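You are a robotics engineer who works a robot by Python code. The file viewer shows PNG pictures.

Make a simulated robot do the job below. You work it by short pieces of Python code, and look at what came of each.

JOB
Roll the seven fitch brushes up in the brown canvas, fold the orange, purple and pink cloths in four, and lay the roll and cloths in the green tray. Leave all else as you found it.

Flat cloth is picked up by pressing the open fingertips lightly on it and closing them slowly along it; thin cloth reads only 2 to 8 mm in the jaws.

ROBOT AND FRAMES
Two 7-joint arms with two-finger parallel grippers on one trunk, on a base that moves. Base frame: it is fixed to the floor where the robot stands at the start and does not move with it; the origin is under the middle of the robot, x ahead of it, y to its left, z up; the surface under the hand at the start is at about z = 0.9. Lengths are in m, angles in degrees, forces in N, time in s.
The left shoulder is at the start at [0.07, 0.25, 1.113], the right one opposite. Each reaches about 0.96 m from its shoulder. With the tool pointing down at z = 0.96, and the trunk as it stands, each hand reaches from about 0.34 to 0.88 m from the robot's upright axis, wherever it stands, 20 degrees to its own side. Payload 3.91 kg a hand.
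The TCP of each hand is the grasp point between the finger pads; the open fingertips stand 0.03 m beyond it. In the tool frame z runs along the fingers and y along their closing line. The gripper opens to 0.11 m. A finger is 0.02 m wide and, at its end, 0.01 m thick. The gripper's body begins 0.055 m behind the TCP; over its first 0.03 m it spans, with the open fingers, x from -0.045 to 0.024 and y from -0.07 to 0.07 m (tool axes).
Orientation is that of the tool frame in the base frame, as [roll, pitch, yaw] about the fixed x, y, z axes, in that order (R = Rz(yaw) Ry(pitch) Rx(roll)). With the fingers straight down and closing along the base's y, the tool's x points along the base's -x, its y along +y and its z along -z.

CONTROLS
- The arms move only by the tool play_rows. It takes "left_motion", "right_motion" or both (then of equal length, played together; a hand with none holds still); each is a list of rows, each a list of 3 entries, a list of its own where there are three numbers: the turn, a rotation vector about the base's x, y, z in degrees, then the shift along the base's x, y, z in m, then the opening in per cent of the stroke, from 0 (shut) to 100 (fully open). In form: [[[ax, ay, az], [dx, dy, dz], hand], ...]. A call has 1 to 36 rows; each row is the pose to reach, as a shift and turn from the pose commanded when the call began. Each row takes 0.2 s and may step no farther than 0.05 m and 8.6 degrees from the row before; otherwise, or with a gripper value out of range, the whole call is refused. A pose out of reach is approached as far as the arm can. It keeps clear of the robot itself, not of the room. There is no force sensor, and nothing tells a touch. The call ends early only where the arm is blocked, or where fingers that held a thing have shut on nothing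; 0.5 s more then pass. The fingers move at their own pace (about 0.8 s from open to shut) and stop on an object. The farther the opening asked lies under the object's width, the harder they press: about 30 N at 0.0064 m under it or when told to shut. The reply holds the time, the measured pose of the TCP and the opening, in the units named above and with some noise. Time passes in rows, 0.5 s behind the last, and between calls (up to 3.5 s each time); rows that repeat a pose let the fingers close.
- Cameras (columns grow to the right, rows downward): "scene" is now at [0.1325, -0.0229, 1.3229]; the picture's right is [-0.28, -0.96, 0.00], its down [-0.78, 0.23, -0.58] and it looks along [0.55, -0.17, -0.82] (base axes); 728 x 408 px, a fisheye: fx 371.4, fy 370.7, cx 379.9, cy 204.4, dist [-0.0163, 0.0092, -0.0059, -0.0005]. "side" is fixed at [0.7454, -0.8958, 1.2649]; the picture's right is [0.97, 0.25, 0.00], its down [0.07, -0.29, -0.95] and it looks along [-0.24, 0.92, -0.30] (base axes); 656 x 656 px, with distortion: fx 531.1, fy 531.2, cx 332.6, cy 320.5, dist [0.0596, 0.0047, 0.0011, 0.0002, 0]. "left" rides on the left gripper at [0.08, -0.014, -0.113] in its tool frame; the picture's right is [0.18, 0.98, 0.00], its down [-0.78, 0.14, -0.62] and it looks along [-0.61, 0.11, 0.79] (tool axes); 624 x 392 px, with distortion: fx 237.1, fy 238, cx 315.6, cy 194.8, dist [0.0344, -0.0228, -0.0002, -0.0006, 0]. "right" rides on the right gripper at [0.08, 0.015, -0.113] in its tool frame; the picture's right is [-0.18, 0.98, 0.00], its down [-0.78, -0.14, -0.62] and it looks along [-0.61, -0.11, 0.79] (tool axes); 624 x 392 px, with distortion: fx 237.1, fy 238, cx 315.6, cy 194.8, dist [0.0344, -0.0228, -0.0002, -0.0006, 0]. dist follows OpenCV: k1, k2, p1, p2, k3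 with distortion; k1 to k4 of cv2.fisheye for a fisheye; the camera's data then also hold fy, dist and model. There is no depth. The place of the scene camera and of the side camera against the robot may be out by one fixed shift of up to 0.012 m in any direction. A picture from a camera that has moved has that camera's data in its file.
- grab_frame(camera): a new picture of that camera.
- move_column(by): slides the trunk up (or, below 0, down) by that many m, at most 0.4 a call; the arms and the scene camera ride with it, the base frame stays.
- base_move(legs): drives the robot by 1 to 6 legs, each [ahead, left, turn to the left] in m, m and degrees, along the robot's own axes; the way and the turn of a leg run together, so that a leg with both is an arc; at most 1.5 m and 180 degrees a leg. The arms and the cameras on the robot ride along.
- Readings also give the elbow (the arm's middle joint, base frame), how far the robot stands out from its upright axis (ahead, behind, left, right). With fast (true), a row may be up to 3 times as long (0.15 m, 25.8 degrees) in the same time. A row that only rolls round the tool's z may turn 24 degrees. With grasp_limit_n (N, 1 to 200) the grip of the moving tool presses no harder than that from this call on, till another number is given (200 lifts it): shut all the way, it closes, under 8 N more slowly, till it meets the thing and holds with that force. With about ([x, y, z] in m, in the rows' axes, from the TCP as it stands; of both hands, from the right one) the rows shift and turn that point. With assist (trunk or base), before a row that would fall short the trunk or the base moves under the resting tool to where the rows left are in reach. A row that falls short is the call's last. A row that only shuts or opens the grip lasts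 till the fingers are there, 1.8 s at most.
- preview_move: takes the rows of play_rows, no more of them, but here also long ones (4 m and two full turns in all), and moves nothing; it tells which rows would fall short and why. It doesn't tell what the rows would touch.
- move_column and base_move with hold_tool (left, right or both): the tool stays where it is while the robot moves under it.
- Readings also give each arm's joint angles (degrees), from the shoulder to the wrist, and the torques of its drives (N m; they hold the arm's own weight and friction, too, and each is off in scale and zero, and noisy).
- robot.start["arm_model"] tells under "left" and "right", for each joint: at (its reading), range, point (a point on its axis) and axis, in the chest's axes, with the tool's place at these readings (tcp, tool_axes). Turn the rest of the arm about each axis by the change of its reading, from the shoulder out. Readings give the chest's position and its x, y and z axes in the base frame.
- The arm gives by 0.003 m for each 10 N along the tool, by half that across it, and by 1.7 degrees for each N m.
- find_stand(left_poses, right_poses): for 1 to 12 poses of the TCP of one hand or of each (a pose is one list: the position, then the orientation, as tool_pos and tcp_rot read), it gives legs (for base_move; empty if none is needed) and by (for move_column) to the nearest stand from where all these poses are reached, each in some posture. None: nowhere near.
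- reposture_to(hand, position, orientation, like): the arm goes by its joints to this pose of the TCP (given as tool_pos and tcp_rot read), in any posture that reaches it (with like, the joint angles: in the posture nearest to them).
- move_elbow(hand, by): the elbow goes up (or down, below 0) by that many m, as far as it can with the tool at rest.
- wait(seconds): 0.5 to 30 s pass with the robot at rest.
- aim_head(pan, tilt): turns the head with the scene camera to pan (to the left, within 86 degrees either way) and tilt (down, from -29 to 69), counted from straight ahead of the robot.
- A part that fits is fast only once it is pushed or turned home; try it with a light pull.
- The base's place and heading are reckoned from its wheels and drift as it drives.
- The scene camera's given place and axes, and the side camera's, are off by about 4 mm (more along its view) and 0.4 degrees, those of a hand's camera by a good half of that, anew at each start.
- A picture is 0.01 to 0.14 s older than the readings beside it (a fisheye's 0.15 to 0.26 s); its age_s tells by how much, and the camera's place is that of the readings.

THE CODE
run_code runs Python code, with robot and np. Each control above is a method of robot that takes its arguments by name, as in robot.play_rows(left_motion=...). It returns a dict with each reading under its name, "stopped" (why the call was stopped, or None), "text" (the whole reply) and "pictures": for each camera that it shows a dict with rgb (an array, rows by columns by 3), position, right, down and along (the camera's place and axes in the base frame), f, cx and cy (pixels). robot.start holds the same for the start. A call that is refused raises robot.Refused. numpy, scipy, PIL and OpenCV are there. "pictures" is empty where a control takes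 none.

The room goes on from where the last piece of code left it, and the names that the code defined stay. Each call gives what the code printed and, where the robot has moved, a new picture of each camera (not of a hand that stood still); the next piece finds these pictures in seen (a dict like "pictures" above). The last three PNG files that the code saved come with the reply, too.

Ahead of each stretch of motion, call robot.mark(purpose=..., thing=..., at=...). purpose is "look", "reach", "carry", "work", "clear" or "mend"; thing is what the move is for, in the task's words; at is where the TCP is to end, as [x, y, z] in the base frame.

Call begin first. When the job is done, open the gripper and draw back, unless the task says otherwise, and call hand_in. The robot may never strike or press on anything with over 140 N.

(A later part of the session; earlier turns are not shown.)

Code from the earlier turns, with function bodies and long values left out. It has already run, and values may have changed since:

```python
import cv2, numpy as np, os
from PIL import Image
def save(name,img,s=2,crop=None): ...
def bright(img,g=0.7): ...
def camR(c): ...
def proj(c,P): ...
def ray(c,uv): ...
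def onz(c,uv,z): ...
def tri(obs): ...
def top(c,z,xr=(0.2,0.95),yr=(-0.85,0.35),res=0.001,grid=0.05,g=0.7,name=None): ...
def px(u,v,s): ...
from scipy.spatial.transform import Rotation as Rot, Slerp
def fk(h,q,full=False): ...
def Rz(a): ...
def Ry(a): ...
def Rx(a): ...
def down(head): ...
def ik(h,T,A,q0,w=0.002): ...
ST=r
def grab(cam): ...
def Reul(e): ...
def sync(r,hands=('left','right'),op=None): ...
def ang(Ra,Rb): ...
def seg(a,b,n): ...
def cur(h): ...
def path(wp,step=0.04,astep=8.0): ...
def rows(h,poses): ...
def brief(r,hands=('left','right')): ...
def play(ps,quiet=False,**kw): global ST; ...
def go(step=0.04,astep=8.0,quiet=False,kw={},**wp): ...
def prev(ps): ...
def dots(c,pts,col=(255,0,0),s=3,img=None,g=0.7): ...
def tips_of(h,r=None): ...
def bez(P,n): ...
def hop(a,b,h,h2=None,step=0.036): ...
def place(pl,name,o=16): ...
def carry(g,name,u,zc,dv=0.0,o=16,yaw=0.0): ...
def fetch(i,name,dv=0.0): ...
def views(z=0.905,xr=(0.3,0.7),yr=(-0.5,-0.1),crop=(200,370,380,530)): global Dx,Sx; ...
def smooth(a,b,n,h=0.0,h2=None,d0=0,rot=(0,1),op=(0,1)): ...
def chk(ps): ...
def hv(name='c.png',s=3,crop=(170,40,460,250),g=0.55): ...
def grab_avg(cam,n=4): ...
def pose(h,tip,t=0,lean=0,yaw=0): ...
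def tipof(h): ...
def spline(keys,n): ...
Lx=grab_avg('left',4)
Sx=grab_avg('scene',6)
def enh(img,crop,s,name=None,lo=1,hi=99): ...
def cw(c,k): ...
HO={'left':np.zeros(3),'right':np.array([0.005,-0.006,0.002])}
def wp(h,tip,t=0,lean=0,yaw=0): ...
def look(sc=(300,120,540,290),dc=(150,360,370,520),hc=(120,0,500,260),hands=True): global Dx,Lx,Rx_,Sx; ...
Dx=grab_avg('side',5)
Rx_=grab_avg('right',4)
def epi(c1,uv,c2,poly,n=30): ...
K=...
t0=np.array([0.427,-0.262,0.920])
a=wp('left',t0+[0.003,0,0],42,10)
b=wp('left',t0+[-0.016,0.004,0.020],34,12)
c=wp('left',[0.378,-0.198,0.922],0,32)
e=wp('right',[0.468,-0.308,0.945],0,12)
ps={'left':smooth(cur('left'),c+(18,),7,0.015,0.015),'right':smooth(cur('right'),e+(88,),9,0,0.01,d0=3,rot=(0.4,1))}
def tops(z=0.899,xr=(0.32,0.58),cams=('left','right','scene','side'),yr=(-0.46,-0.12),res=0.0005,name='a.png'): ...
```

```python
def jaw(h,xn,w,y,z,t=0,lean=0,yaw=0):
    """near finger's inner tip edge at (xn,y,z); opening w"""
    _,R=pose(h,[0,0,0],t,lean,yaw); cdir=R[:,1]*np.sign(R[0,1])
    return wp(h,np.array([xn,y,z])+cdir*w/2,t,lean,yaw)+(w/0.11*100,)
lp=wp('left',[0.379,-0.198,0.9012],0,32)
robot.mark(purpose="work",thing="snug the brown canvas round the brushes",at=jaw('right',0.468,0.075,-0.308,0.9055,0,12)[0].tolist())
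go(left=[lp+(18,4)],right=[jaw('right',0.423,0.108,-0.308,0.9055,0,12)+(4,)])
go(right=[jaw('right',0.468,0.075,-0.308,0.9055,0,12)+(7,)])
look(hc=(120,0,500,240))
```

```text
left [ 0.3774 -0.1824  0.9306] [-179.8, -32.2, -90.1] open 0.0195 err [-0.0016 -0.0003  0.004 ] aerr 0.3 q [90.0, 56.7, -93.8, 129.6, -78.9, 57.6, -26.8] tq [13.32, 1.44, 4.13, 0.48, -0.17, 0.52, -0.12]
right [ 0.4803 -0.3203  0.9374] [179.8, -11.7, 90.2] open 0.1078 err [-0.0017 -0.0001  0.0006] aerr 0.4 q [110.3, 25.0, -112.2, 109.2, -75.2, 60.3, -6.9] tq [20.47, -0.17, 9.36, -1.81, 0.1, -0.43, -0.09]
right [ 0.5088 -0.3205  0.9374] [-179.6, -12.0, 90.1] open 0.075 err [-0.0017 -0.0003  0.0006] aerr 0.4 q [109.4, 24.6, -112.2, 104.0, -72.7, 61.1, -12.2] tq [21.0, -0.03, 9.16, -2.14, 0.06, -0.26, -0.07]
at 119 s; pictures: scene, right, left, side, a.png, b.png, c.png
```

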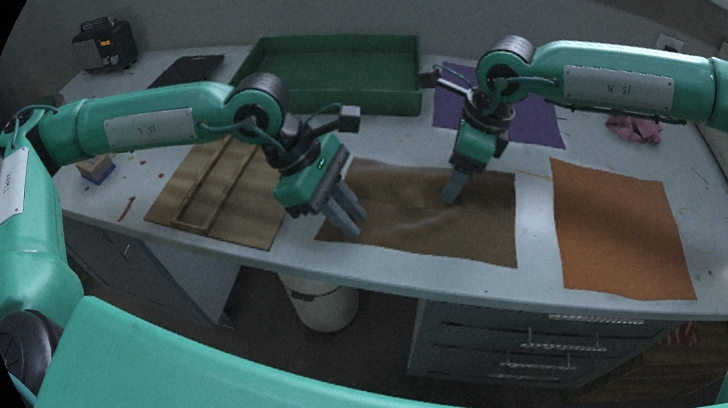

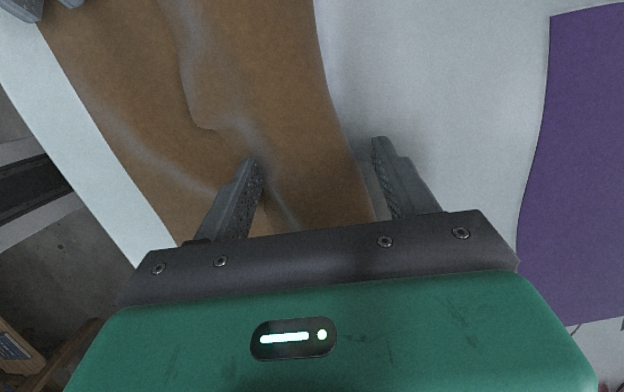

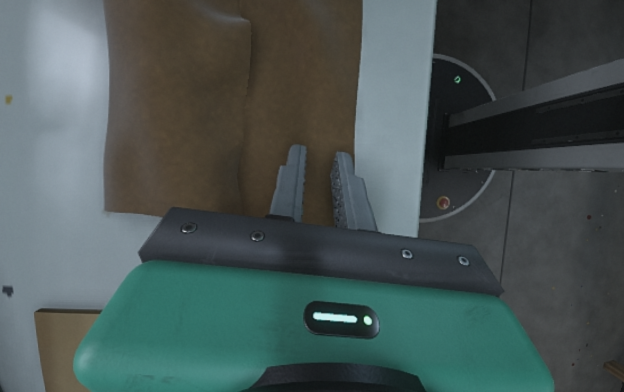

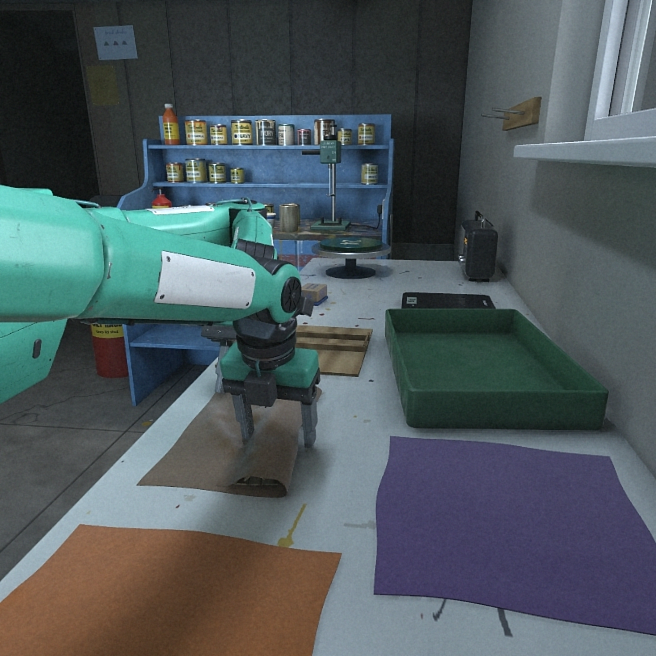

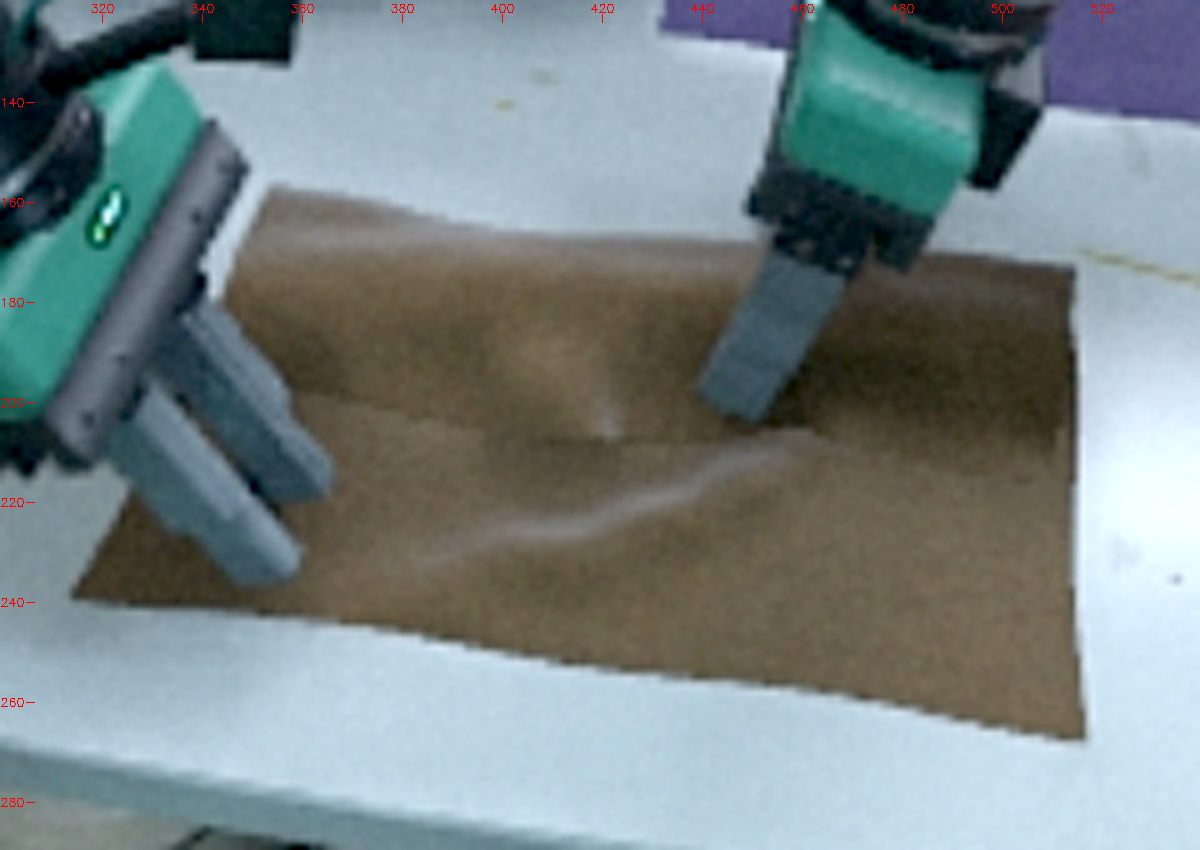

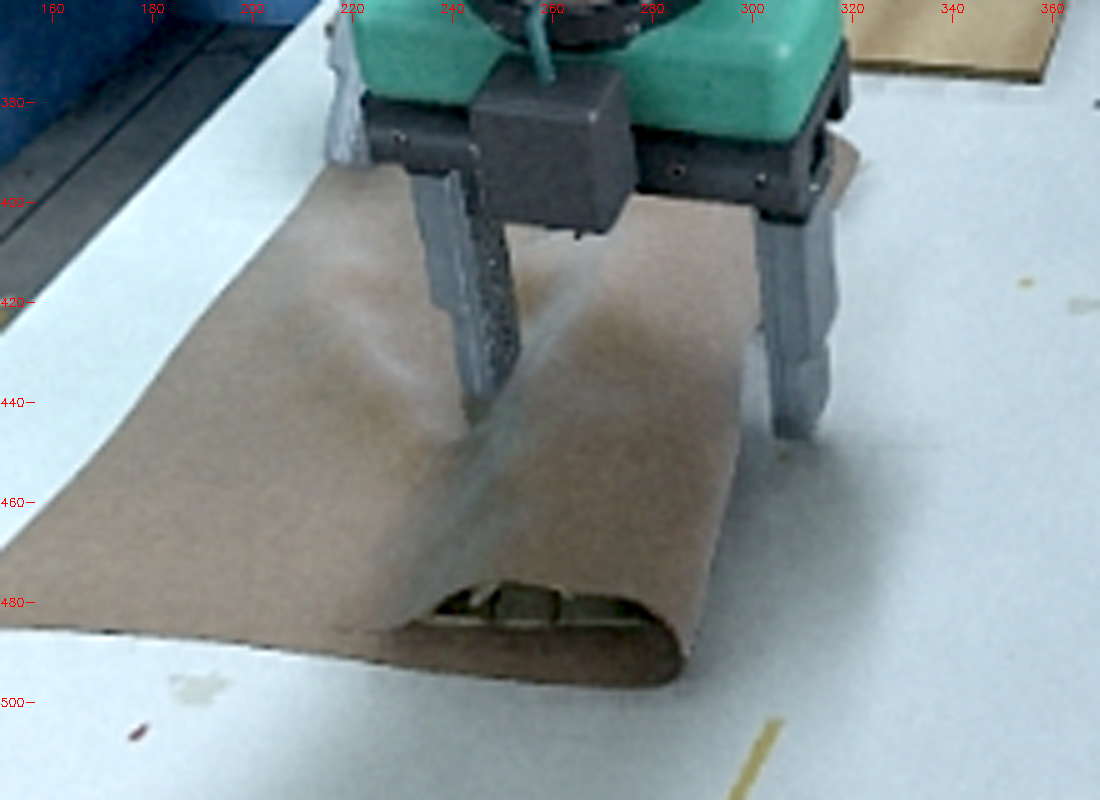

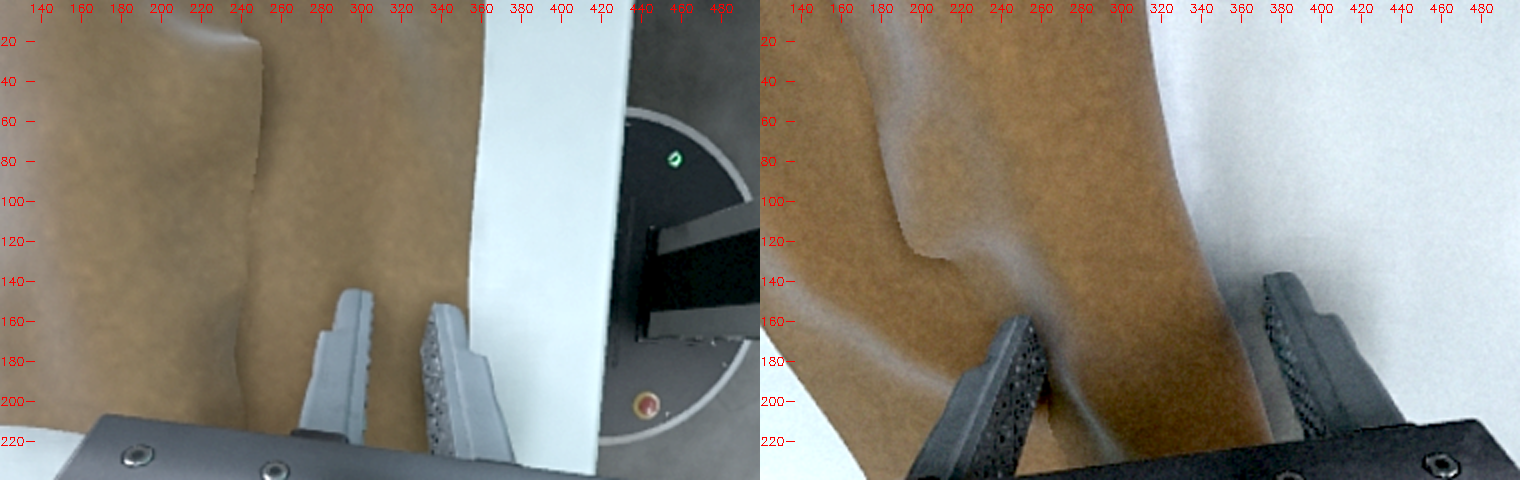

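```python
tops(xr=(0.32,0.58))
```

```text
at 119 s; pictures: a.png
```

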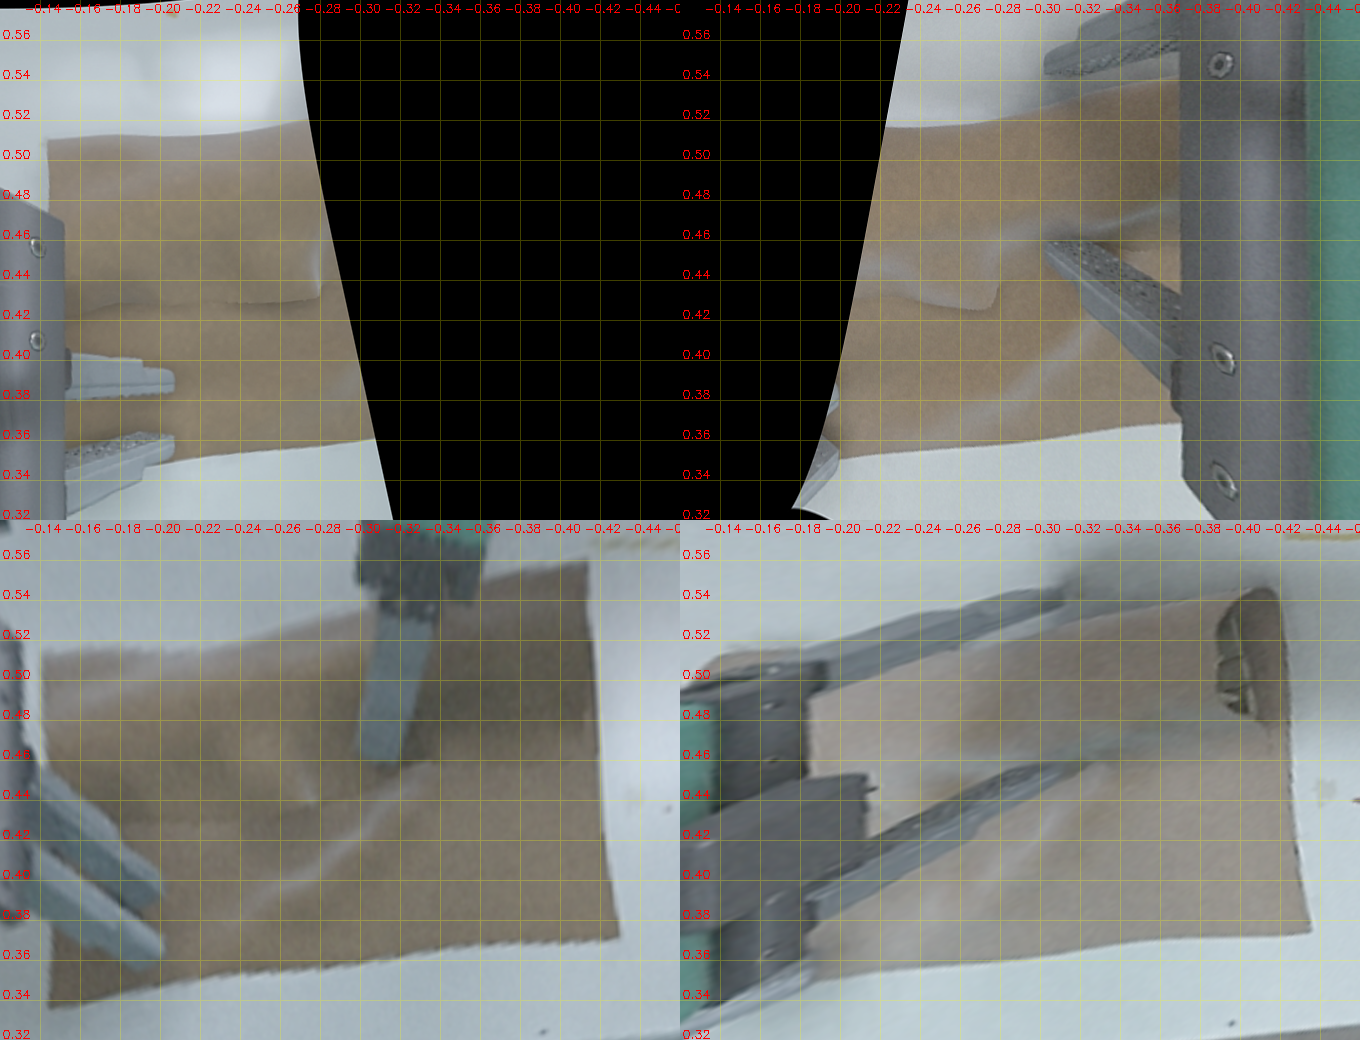

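```python
g=jaw('right',0.472,0.036,-0.308,0.9060,0,20,7)
robot.mark(purpose="work",thing="roll the brushes up in the brown canvas",at=g[0].tolist())
go(right=[g+(7,),g+(1,)],kw=dict(grasp_limit_n=10))
look(hc=(120,0,500,240))
```

```text
right [ 0.4948 -0.3231  0.9381] [-180.0, -20.1, 97.2] open 0.0562 err [-0.0013 -0.0011  0.0019] aerr 0.2 q [106.4, 29.7, -109.2, 107.7, -72.6, 56.4, -20.5] tq [19.13, -0.19, 8.71, -0.89, 0.29, -0.26, -0.03]
at 121 s; pictures: scene, right, side, a.png, b.png, c.png
```

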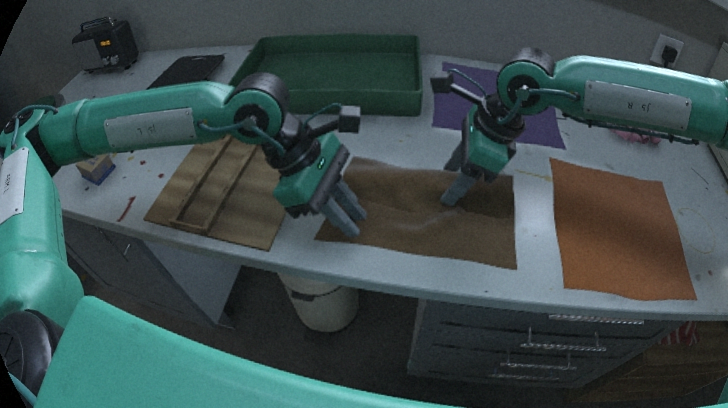

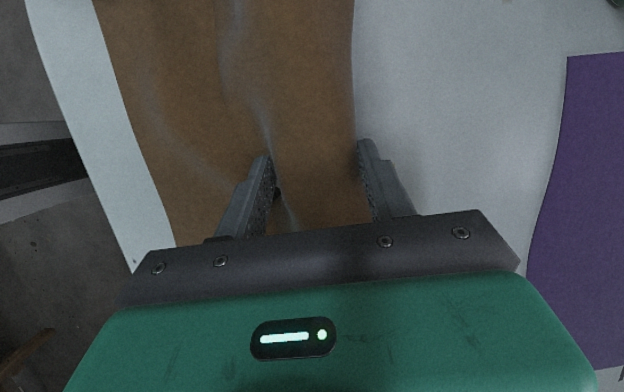

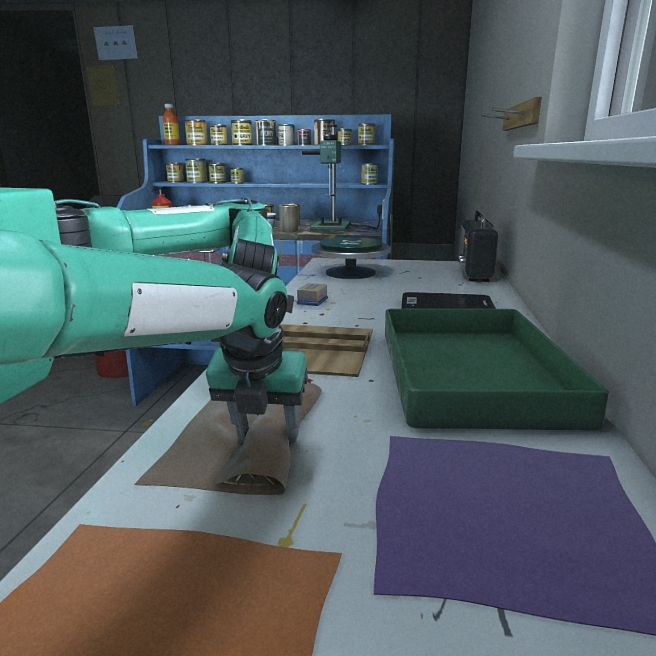

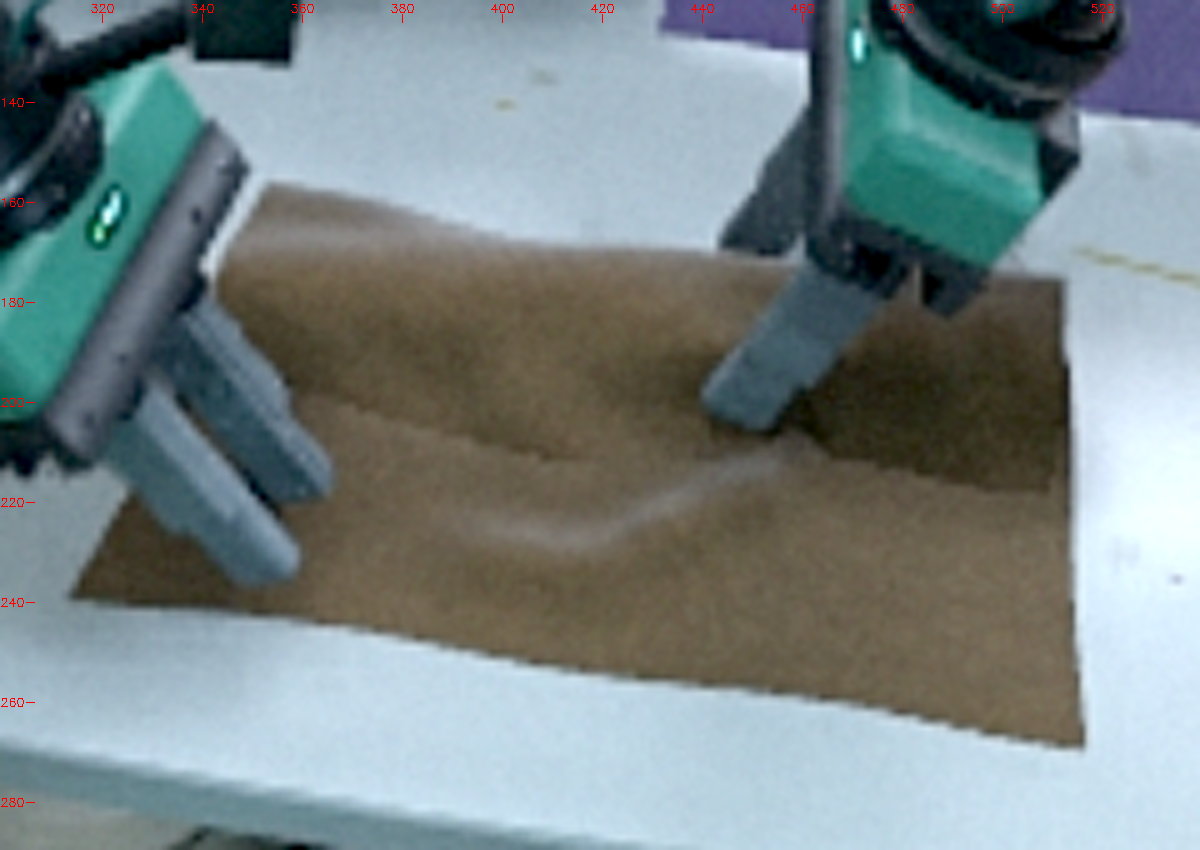

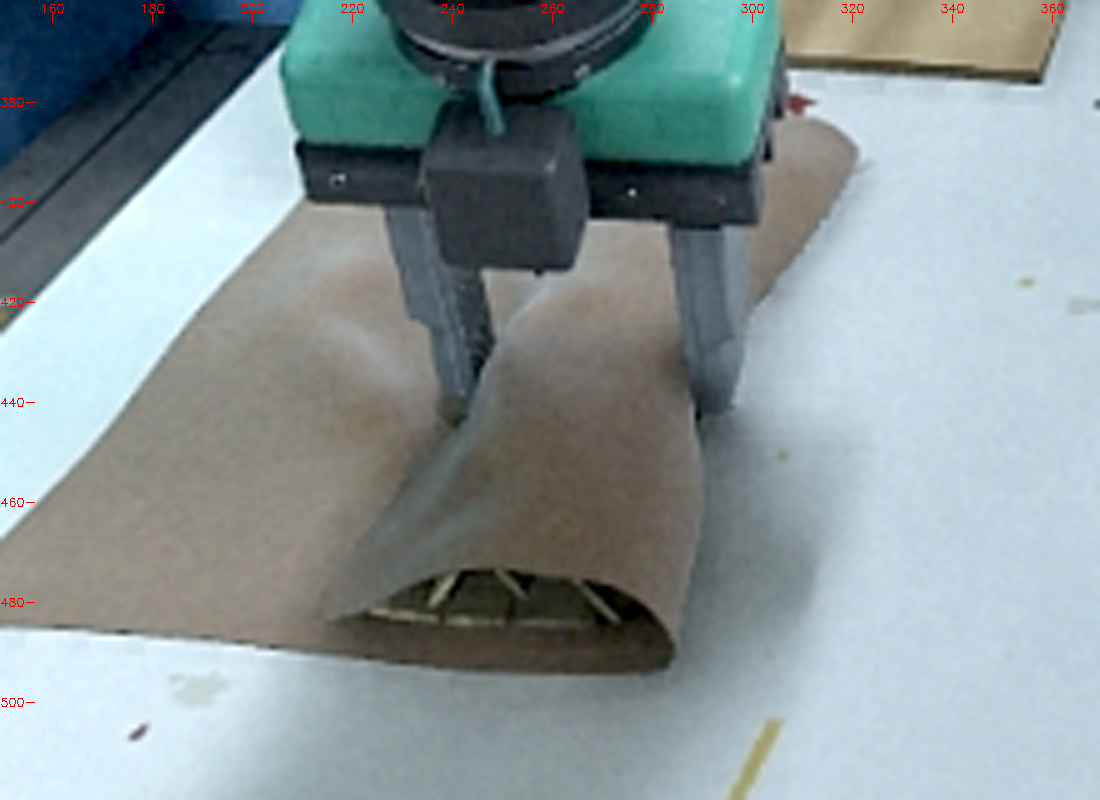

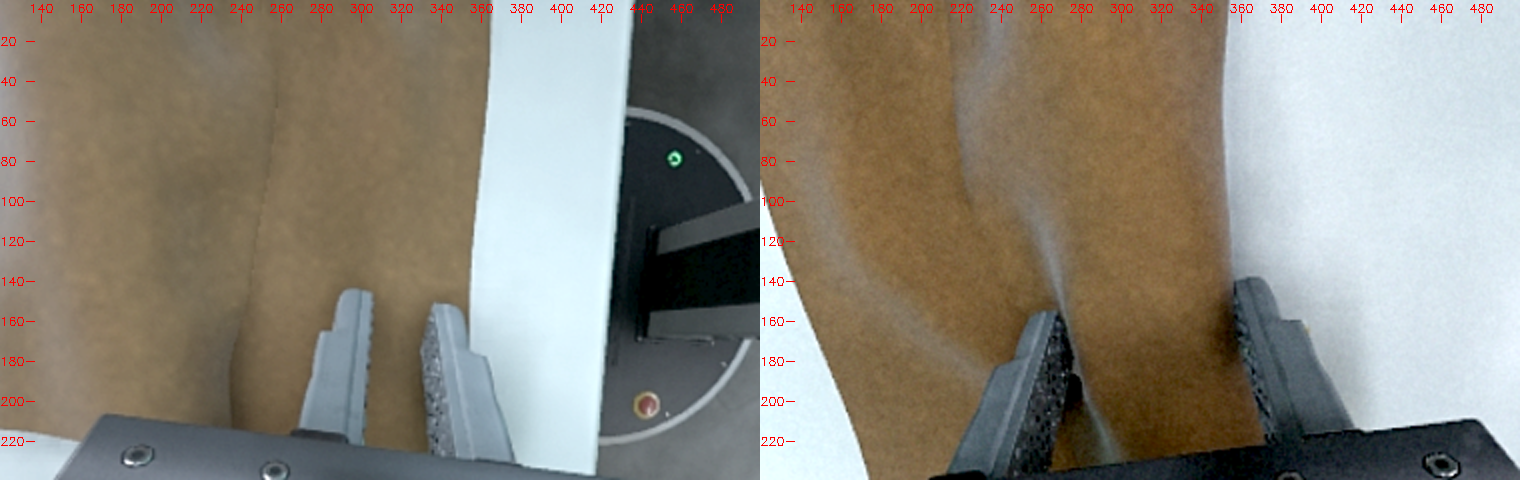

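```python
a=wp('left',[0.476,-0.205,0.9065],0,28,6)
robot.mark(purpose="reach",thing="brown canvas with the brushes",at=a[0].tolist())
ps={'left':smooth(cur('left'),a+(98,),11,0.055,0.06,op=(0.2,0.65),rot=(0.2,0.8))}
chk(ps); prev(ps); play(ps)
b=wp('left',[0.480,-0.205,0.9065],0,28,6)
robot.mark(purpose="work",thing="roll the brushes up in the brown canvas",at=b[0].tolist())
go(left=[b+(28,7),b+(28,1)],kw=dict(grasp_limit_n=10))
print(ST['right_opening'])
look(hc=(120,0,500,240))
```

```text
left 11 max step 0.020 max turn 1.1
every row is in reach
left [ 0.4735 -0.191   0.9339] [180.0, -28.1, -84.2] open 0.1054 err [-0.001  -0.      0.0009] aerr 0.2 q [92.6, 47.2, -94.7, 114.4, -77.9, 61.0, -25.7] tq [21.0, 0.17, 8.51, 0.5, 0.15, -0.47, -0.08]
left [ 0.4775 -0.1913  0.9341] [179.9, -27.9, -84.0] open 0.0329 err [-0.001  -0.0003  0.0011] aerr 0.1 q [92.4, 46.8, -94.3, 113.7, -77.9, 61.3, -25.8] tq [20.52, -0.96, 7.72, 0.66, 0.24, -0.37, 0.03]
0.0369
at 130 s; pictures: scene, right, left, side, a.png, b.png, c.png
```

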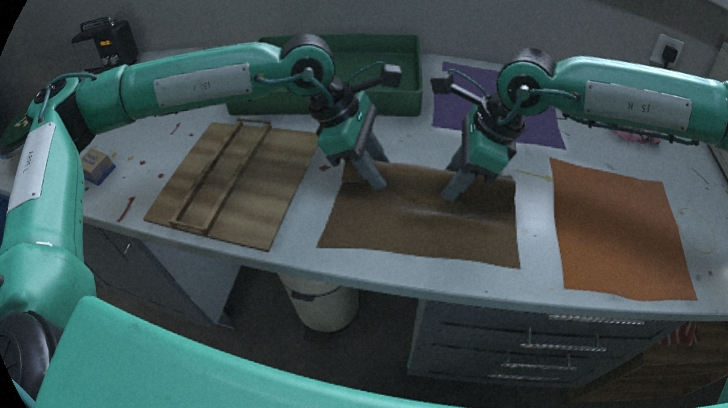

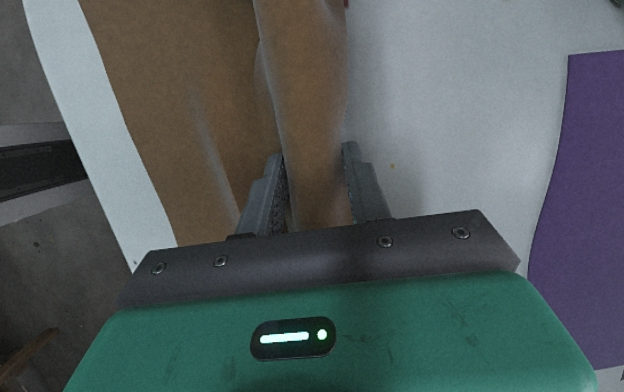

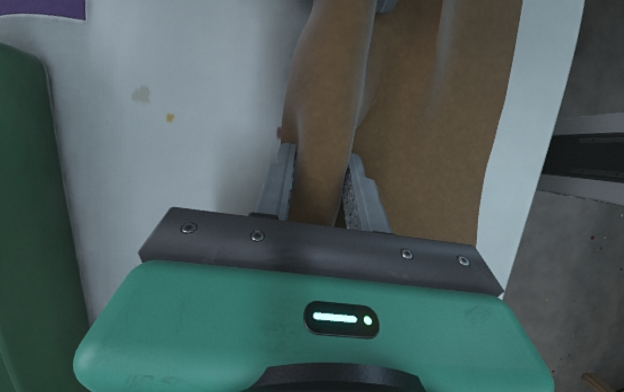

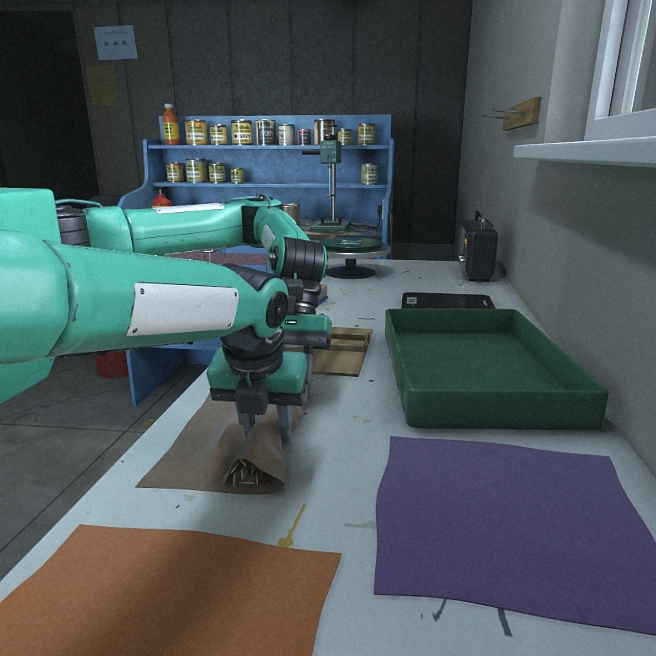

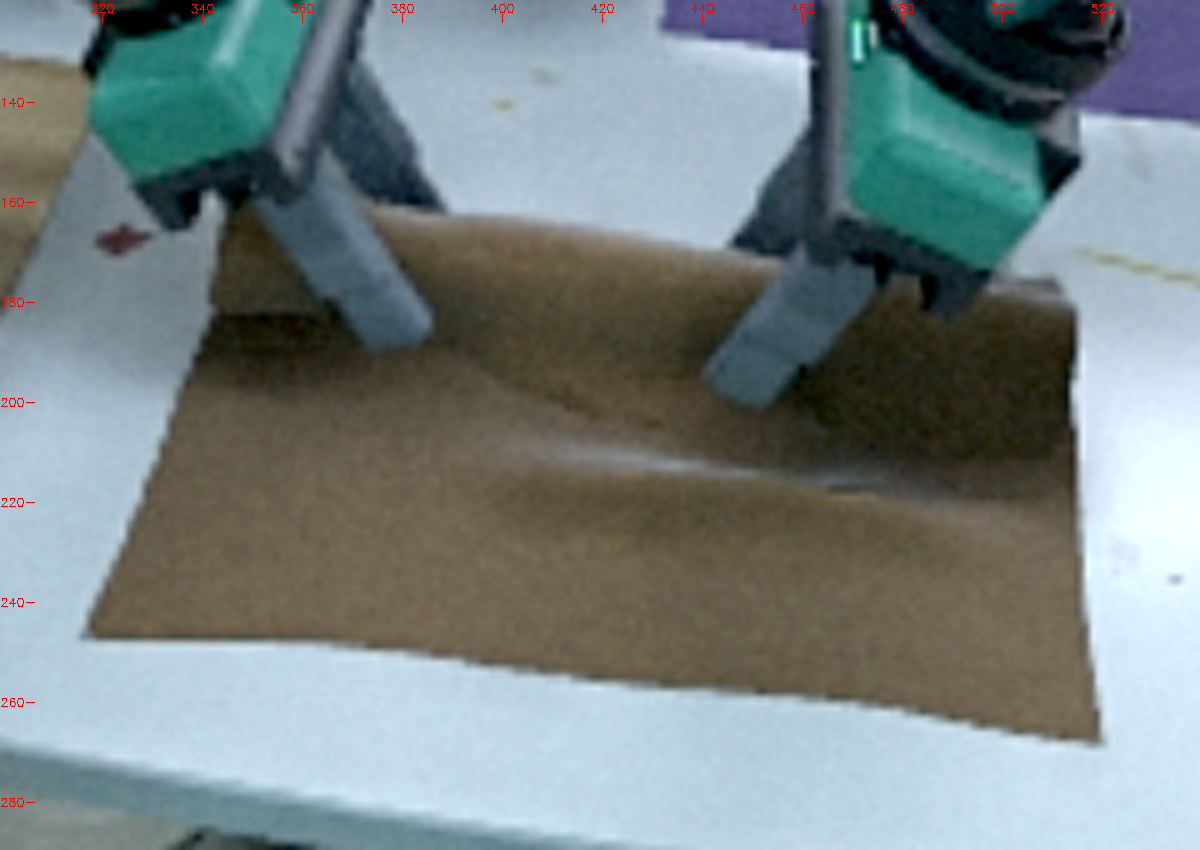

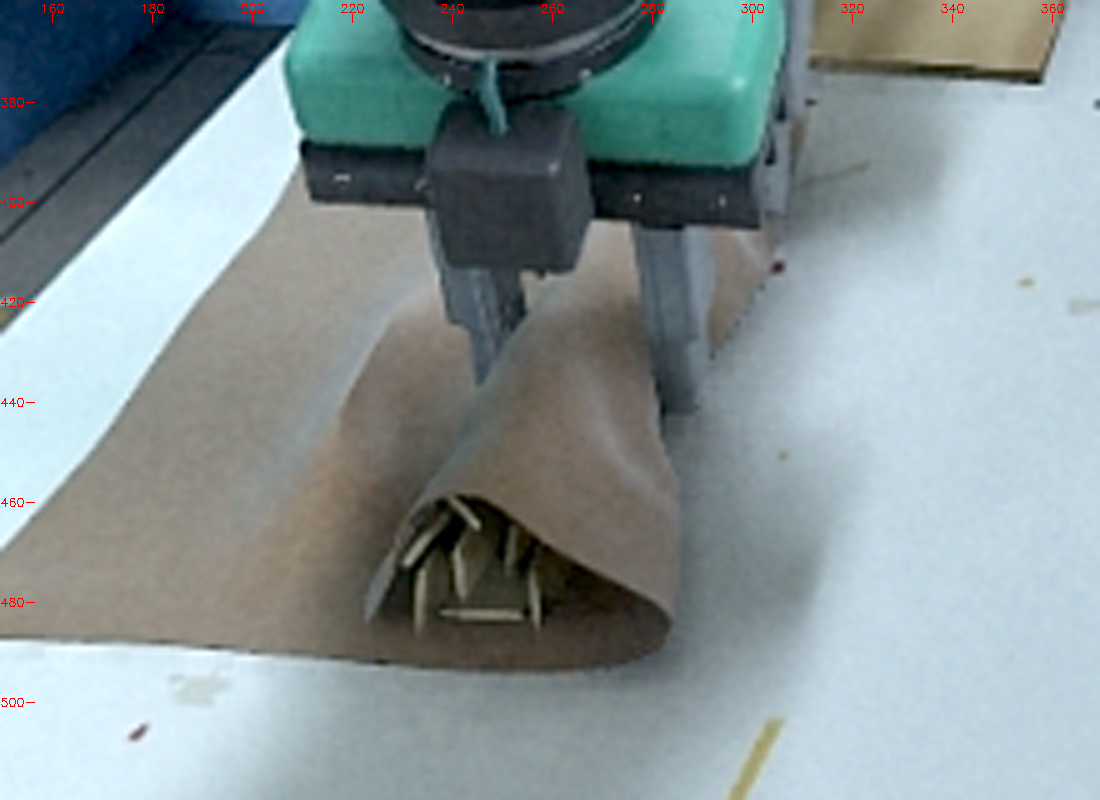

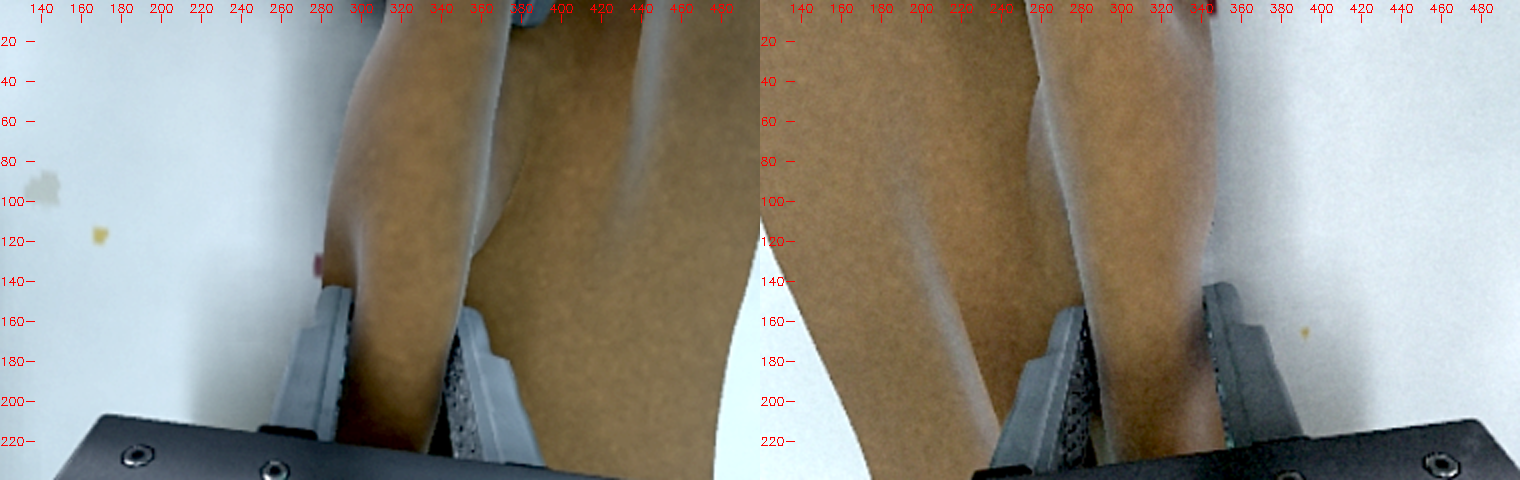

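```python
def rigid(hands,c0,c1,deg,yaw,n,zf=None):
    """turn the hands about the roll axis through c0 (W frame) by deg, while c0 goes to c1"""
    ax=Rz(yaw)@np.array([0,-1.,0]); out={h:[] for h in hands}
    for k in range(1,n+1):
        s=k/n; Q=Rot.from_rotvec(ax*np.radians(deg*s)).as_matrix(); c=np.array(c0)+(np.array(c1)-np.array(c0))*s
        if zf is not None: c[2]=c0[2]+(c1[2]-c0[2])*zf(s)
        for h in hands:
            p,R,o=cur(h); out[h].append((c+HO[h]+Q@(p-HO[h]-np.array(c0)),Q@R,o))
    return out
def lowest(h,P,w):
    p,R,_=P; fin=[[sx*0.01,sy*(w/2+t),z] for sx in(-1,1) for sy in(-1,1) for t,z in((0.01,0.03),(0.015,0.008))]
    body=[[x,sy*0.072,z] for x in(-0.026,0.026) for sy in(-1,1) for z in(-0.055,-0.11)]+[[-0.045,sy*0.02,-0.055] for sy in(-1,1)]
    return [round(float(min((p-HO[h]+R@np.array(q))[2] for q in Q)),4) for Q in(fin,body)]
c0=np.array([0.4855,-0.26,0.918]); c1=c0+[0.03,0.003,0.0185]
ps=rigid(['left','right'],c0,c1,55,6,11,zf=lambda s:np.sin(s*np.pi/2*0.9)/np.sin(np.pi/2*0.9))
for k in(0,2,4,6,8,10): print(k,lowest('left',ps['left'][k],0.033),lowest('right',ps['right'][k],0.037))
chk(ps); prev(ps)
```

```text
0 [0.902, 0.9609] [0.9025, 0.971]
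2 [0.9026, 0.9561] [0.9027, 0.9635]
4 [0.9035, 0.9454] [0.9031, 0.9525]
6 [0.9044, 0.9336] [0.9035, 0.94]
8 [0.9052, 0.9207] [0.9039, 0.9263]
10 [0.9057, 0.9072] [0.9041, 0.9118]
left 11 max step 0.003 max turn 5.0
right 11 max step 0.003 max turn 5.0
every row is in reach
at 130 s; pictures: scene, side
```

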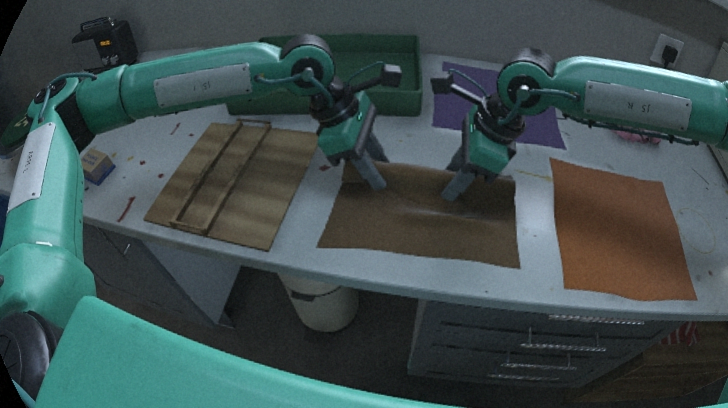

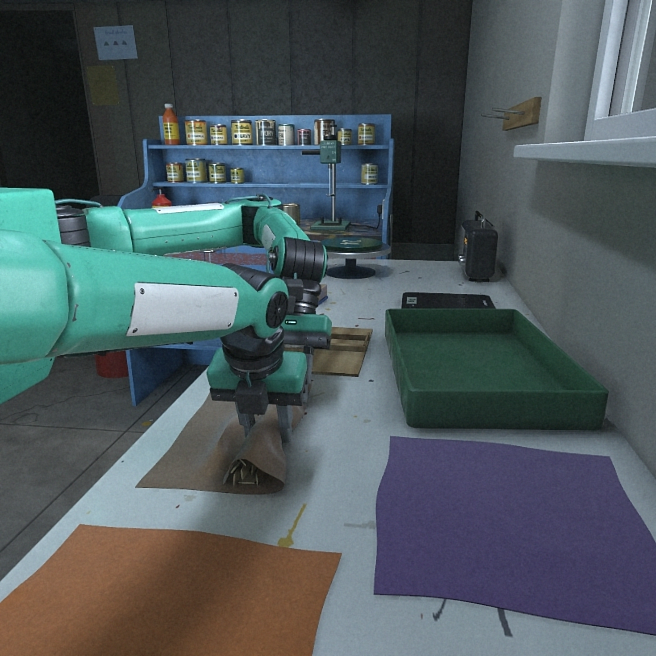

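```python
ps={'left':[(p,R,26.5) for p,R,o in ps['left']],'right':[(p,R,30) for p,R,o in ps['right']]}
robot.mark(purpose="work",thing="roll the brushes up in the brown canvas",at=ps['right'][-1][0].tolist())
play(ps,grasp_limit_n=10)
look(hc=(120,0,500,240))
```

```text
left [ 0.4838 -0.191   0.9431] [-154.7, -25.8, -95.8] open 0.0285 err [-0.0124 -0.0017 -0.0022] aerr 32.4 q [93.8, 50.0, -96.8, 123.9, -104.8, 52.4, -16.0] tq [20.11, 0.14, 8.18, 0.61, -0.29, -0.65, 0.05]
right [ 0.5009 -0.3211  0.9461] [156.3, -18.2, 104.9] open 0.032 err [-0.0121 -0.0007 -0.0015] aerr 32.6 q [112.1, 29.8, -115.0, 118.5, -103.0, 47.8, -0.4] tq [19.35, -0.27, 9.42, -1.76, -0.16, -0.46, 0.03]
STOPPED stopped in row 5 (right hand): the held thing left the tool; the commanded pose is now the measured one
time_s: 131.3
left_tool_pos: [0.4838, -0.191, 0.9431]
left_tcp_rot: [-154.7, -25.8, -95.8]
left_opening: 0.0285
left_joint angles: [93.8, 50.0, -96.8, 123.9, -104.8, 52.4, -16.0]
left_joint torques: [20.11, 0.14, 8.18, 0.61, -0.29, -0.65, 0.05]
left_elbow: [0.252, 0.2261, 1.129]
right_tool_pos: [0.5009, -0.3211, 0.9461]
right_tcp_rot: [156.3, -18.2, 104.9]
right_opening: 0.032
right_joint angles: [112.1, 29.8, -115.0, 118.5, -103.0, 47.8, -0.4]
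right_joint torques: [19.35, -0.27, 9.42, -1.76, -0.16, -0.46, 0.03]
right_elbow: [0.4041, -0.7409, 1.239]
left joints allow a turn about the tool's z of: [160.0, -190.0]
right joints allow a turn about the tool's z of: [180.0, -180.0]
trunk travel left (down, up): [-0.548, 0.392]
robot x, y, heading: [-0.0372, -0.3451, 5.4]
stands out: [0.57, 0.29, 0.62, 0.51]
chest position: [-0.0337, -0.346, 1.113]
chest axes: [[0.9957, 0.0929, -0.0035], [-0.0929, 0.9957, -0.0007], [0.0034, 0.001, 1.0]]
head pan, tilt: [11.9, 49.9]
stopped in row 5 (right hand): the held thing left the tool; the commanded pose is now the measured one
Traceback (most recent call last):
  File "code44", line 4, in <module>
    play(ps,grasp_limit_n=10)
    ~~~~^^^^^^^^^^^^^^^^^^^^^
  File "code8", line 42, in play
    brief(r,hs); print(r['text']); sync(r,hs); raise RuntimeError('stopped: %s'%r['stopped'])
                                               ^^^^^^^^^^^^^^^^^^^^^^^^^^^^^^^^^^^^^^^^^^^^^^
RuntimeError: stopped: stopped in row 5 (right hand): the held thing left the tool; the commanded pose is now the measured one
at 131 s; pictures: scene, right, left, side
```

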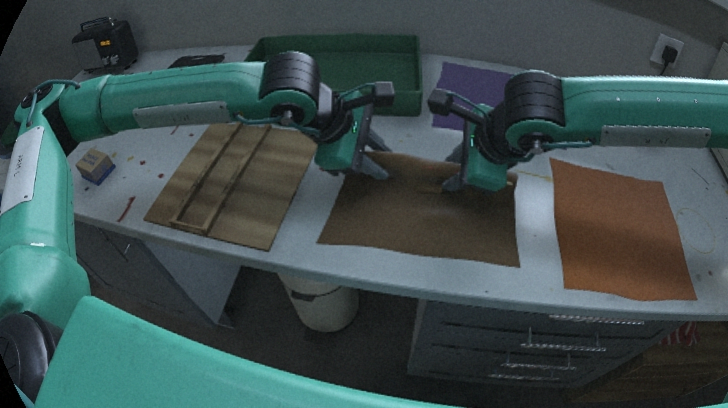

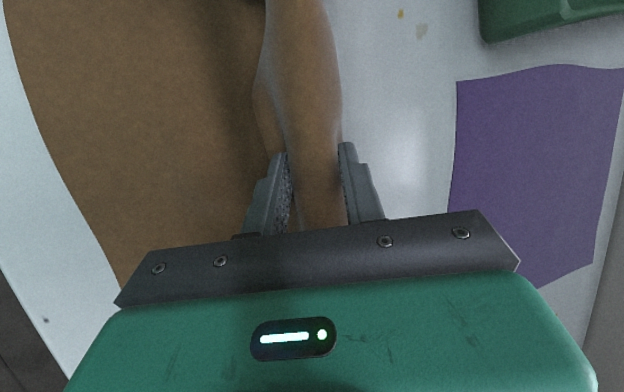

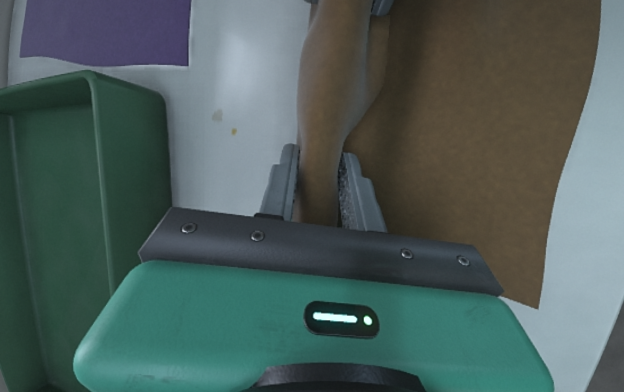

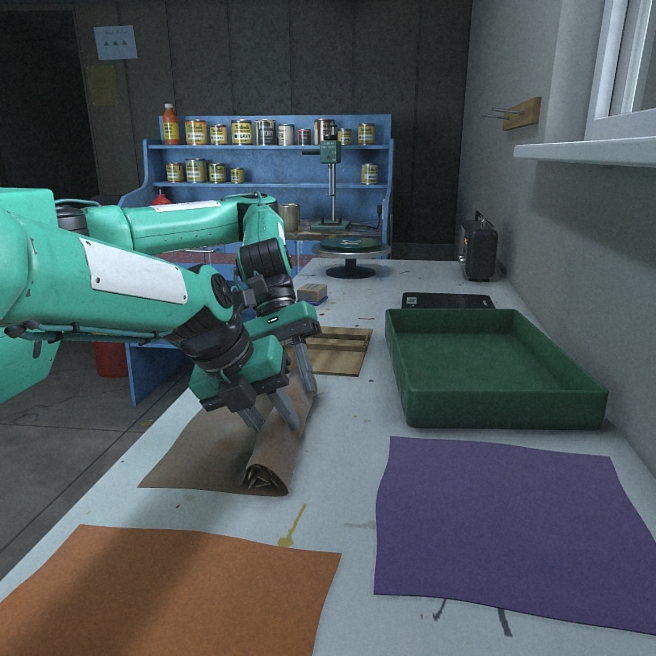

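```python
look(hc=(170,0,470,240),dc=(190,390,330,510))
```

```text
at 132 s; pictures: a.png, b.png, c.png
```

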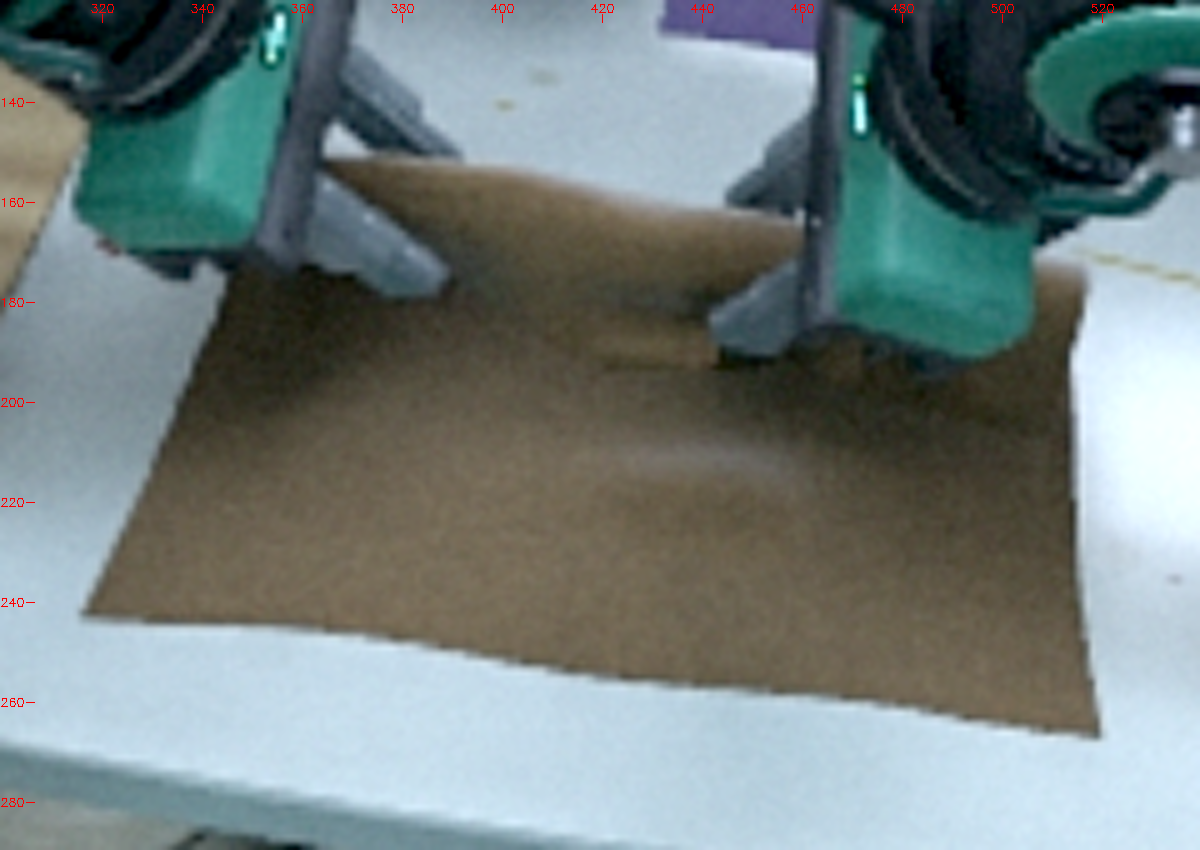

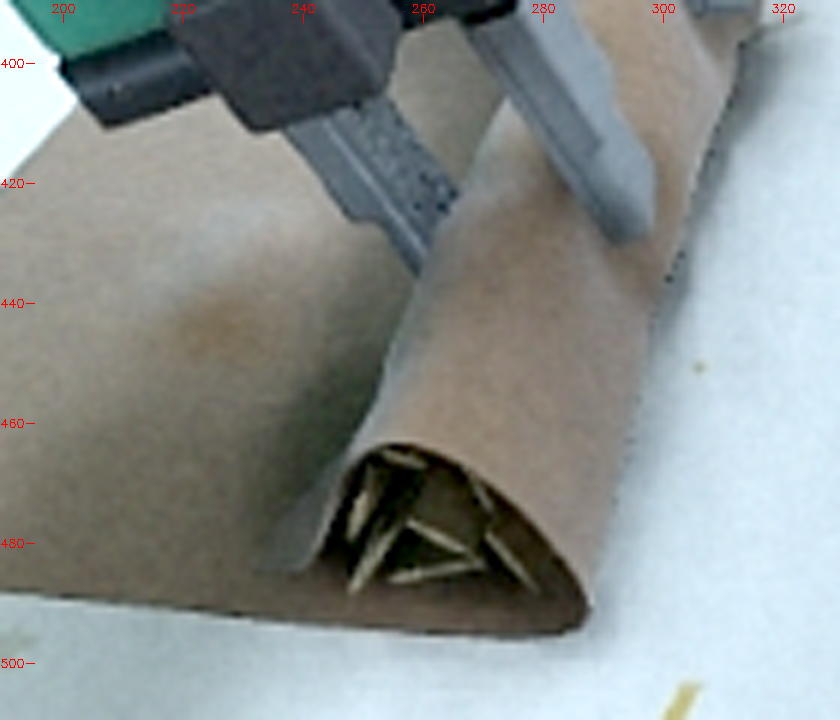

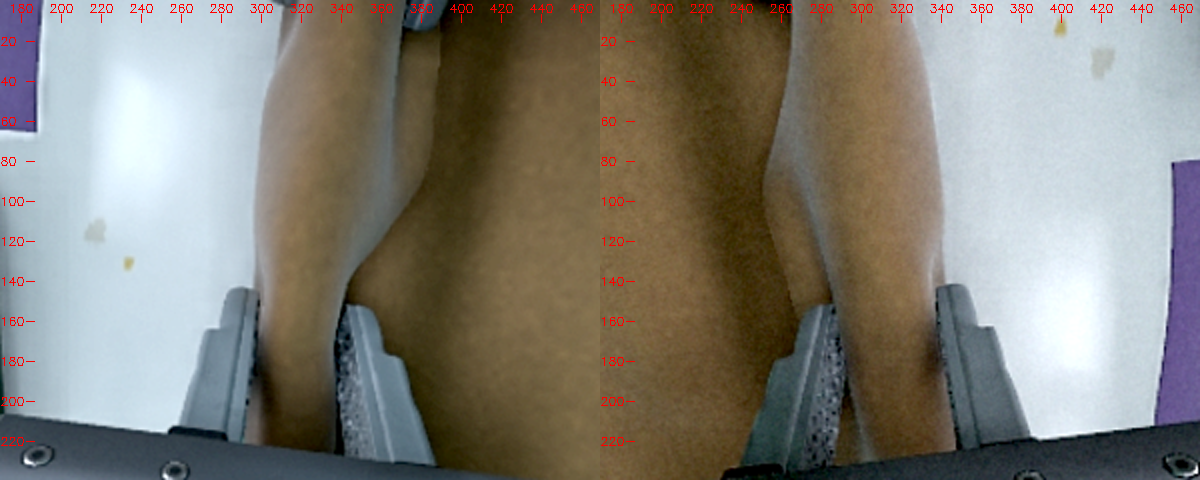

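```python
for h in('left','right'): print(h,tipof(h)-HO[h])
c0=(tipof('left')+tipof('right')-HO['right'])/2+Ry(-23)@np.array([0,0,0.012]); print(c0)
c1=c0+[0.012,0.001,0.0052]
ps=rigid(['left','right'],c0,c1,31,6,7)
for k in(0,2,4,6): print(k,lowest('left',ps['left'][k],0.026),lowest('right',ps['right'][k],0.028))
```

```text
left [ 0.4954 -0.204   0.9187]
right [ 0.5053 -0.3037  0.918 ]
[ 0.4957 -0.2539  0.9294]
0 [0.9052, 0.9429] [0.9053, 0.9502]
2 [0.905, 0.9309] [0.9048, 0.9375]
4 [0.9055, 0.9189] [0.905, 0.9248]
6 [0.9066, 0.9072] [0.9059, 0.9122]
at 132 s; pictures: none, as the robot has not moved
```

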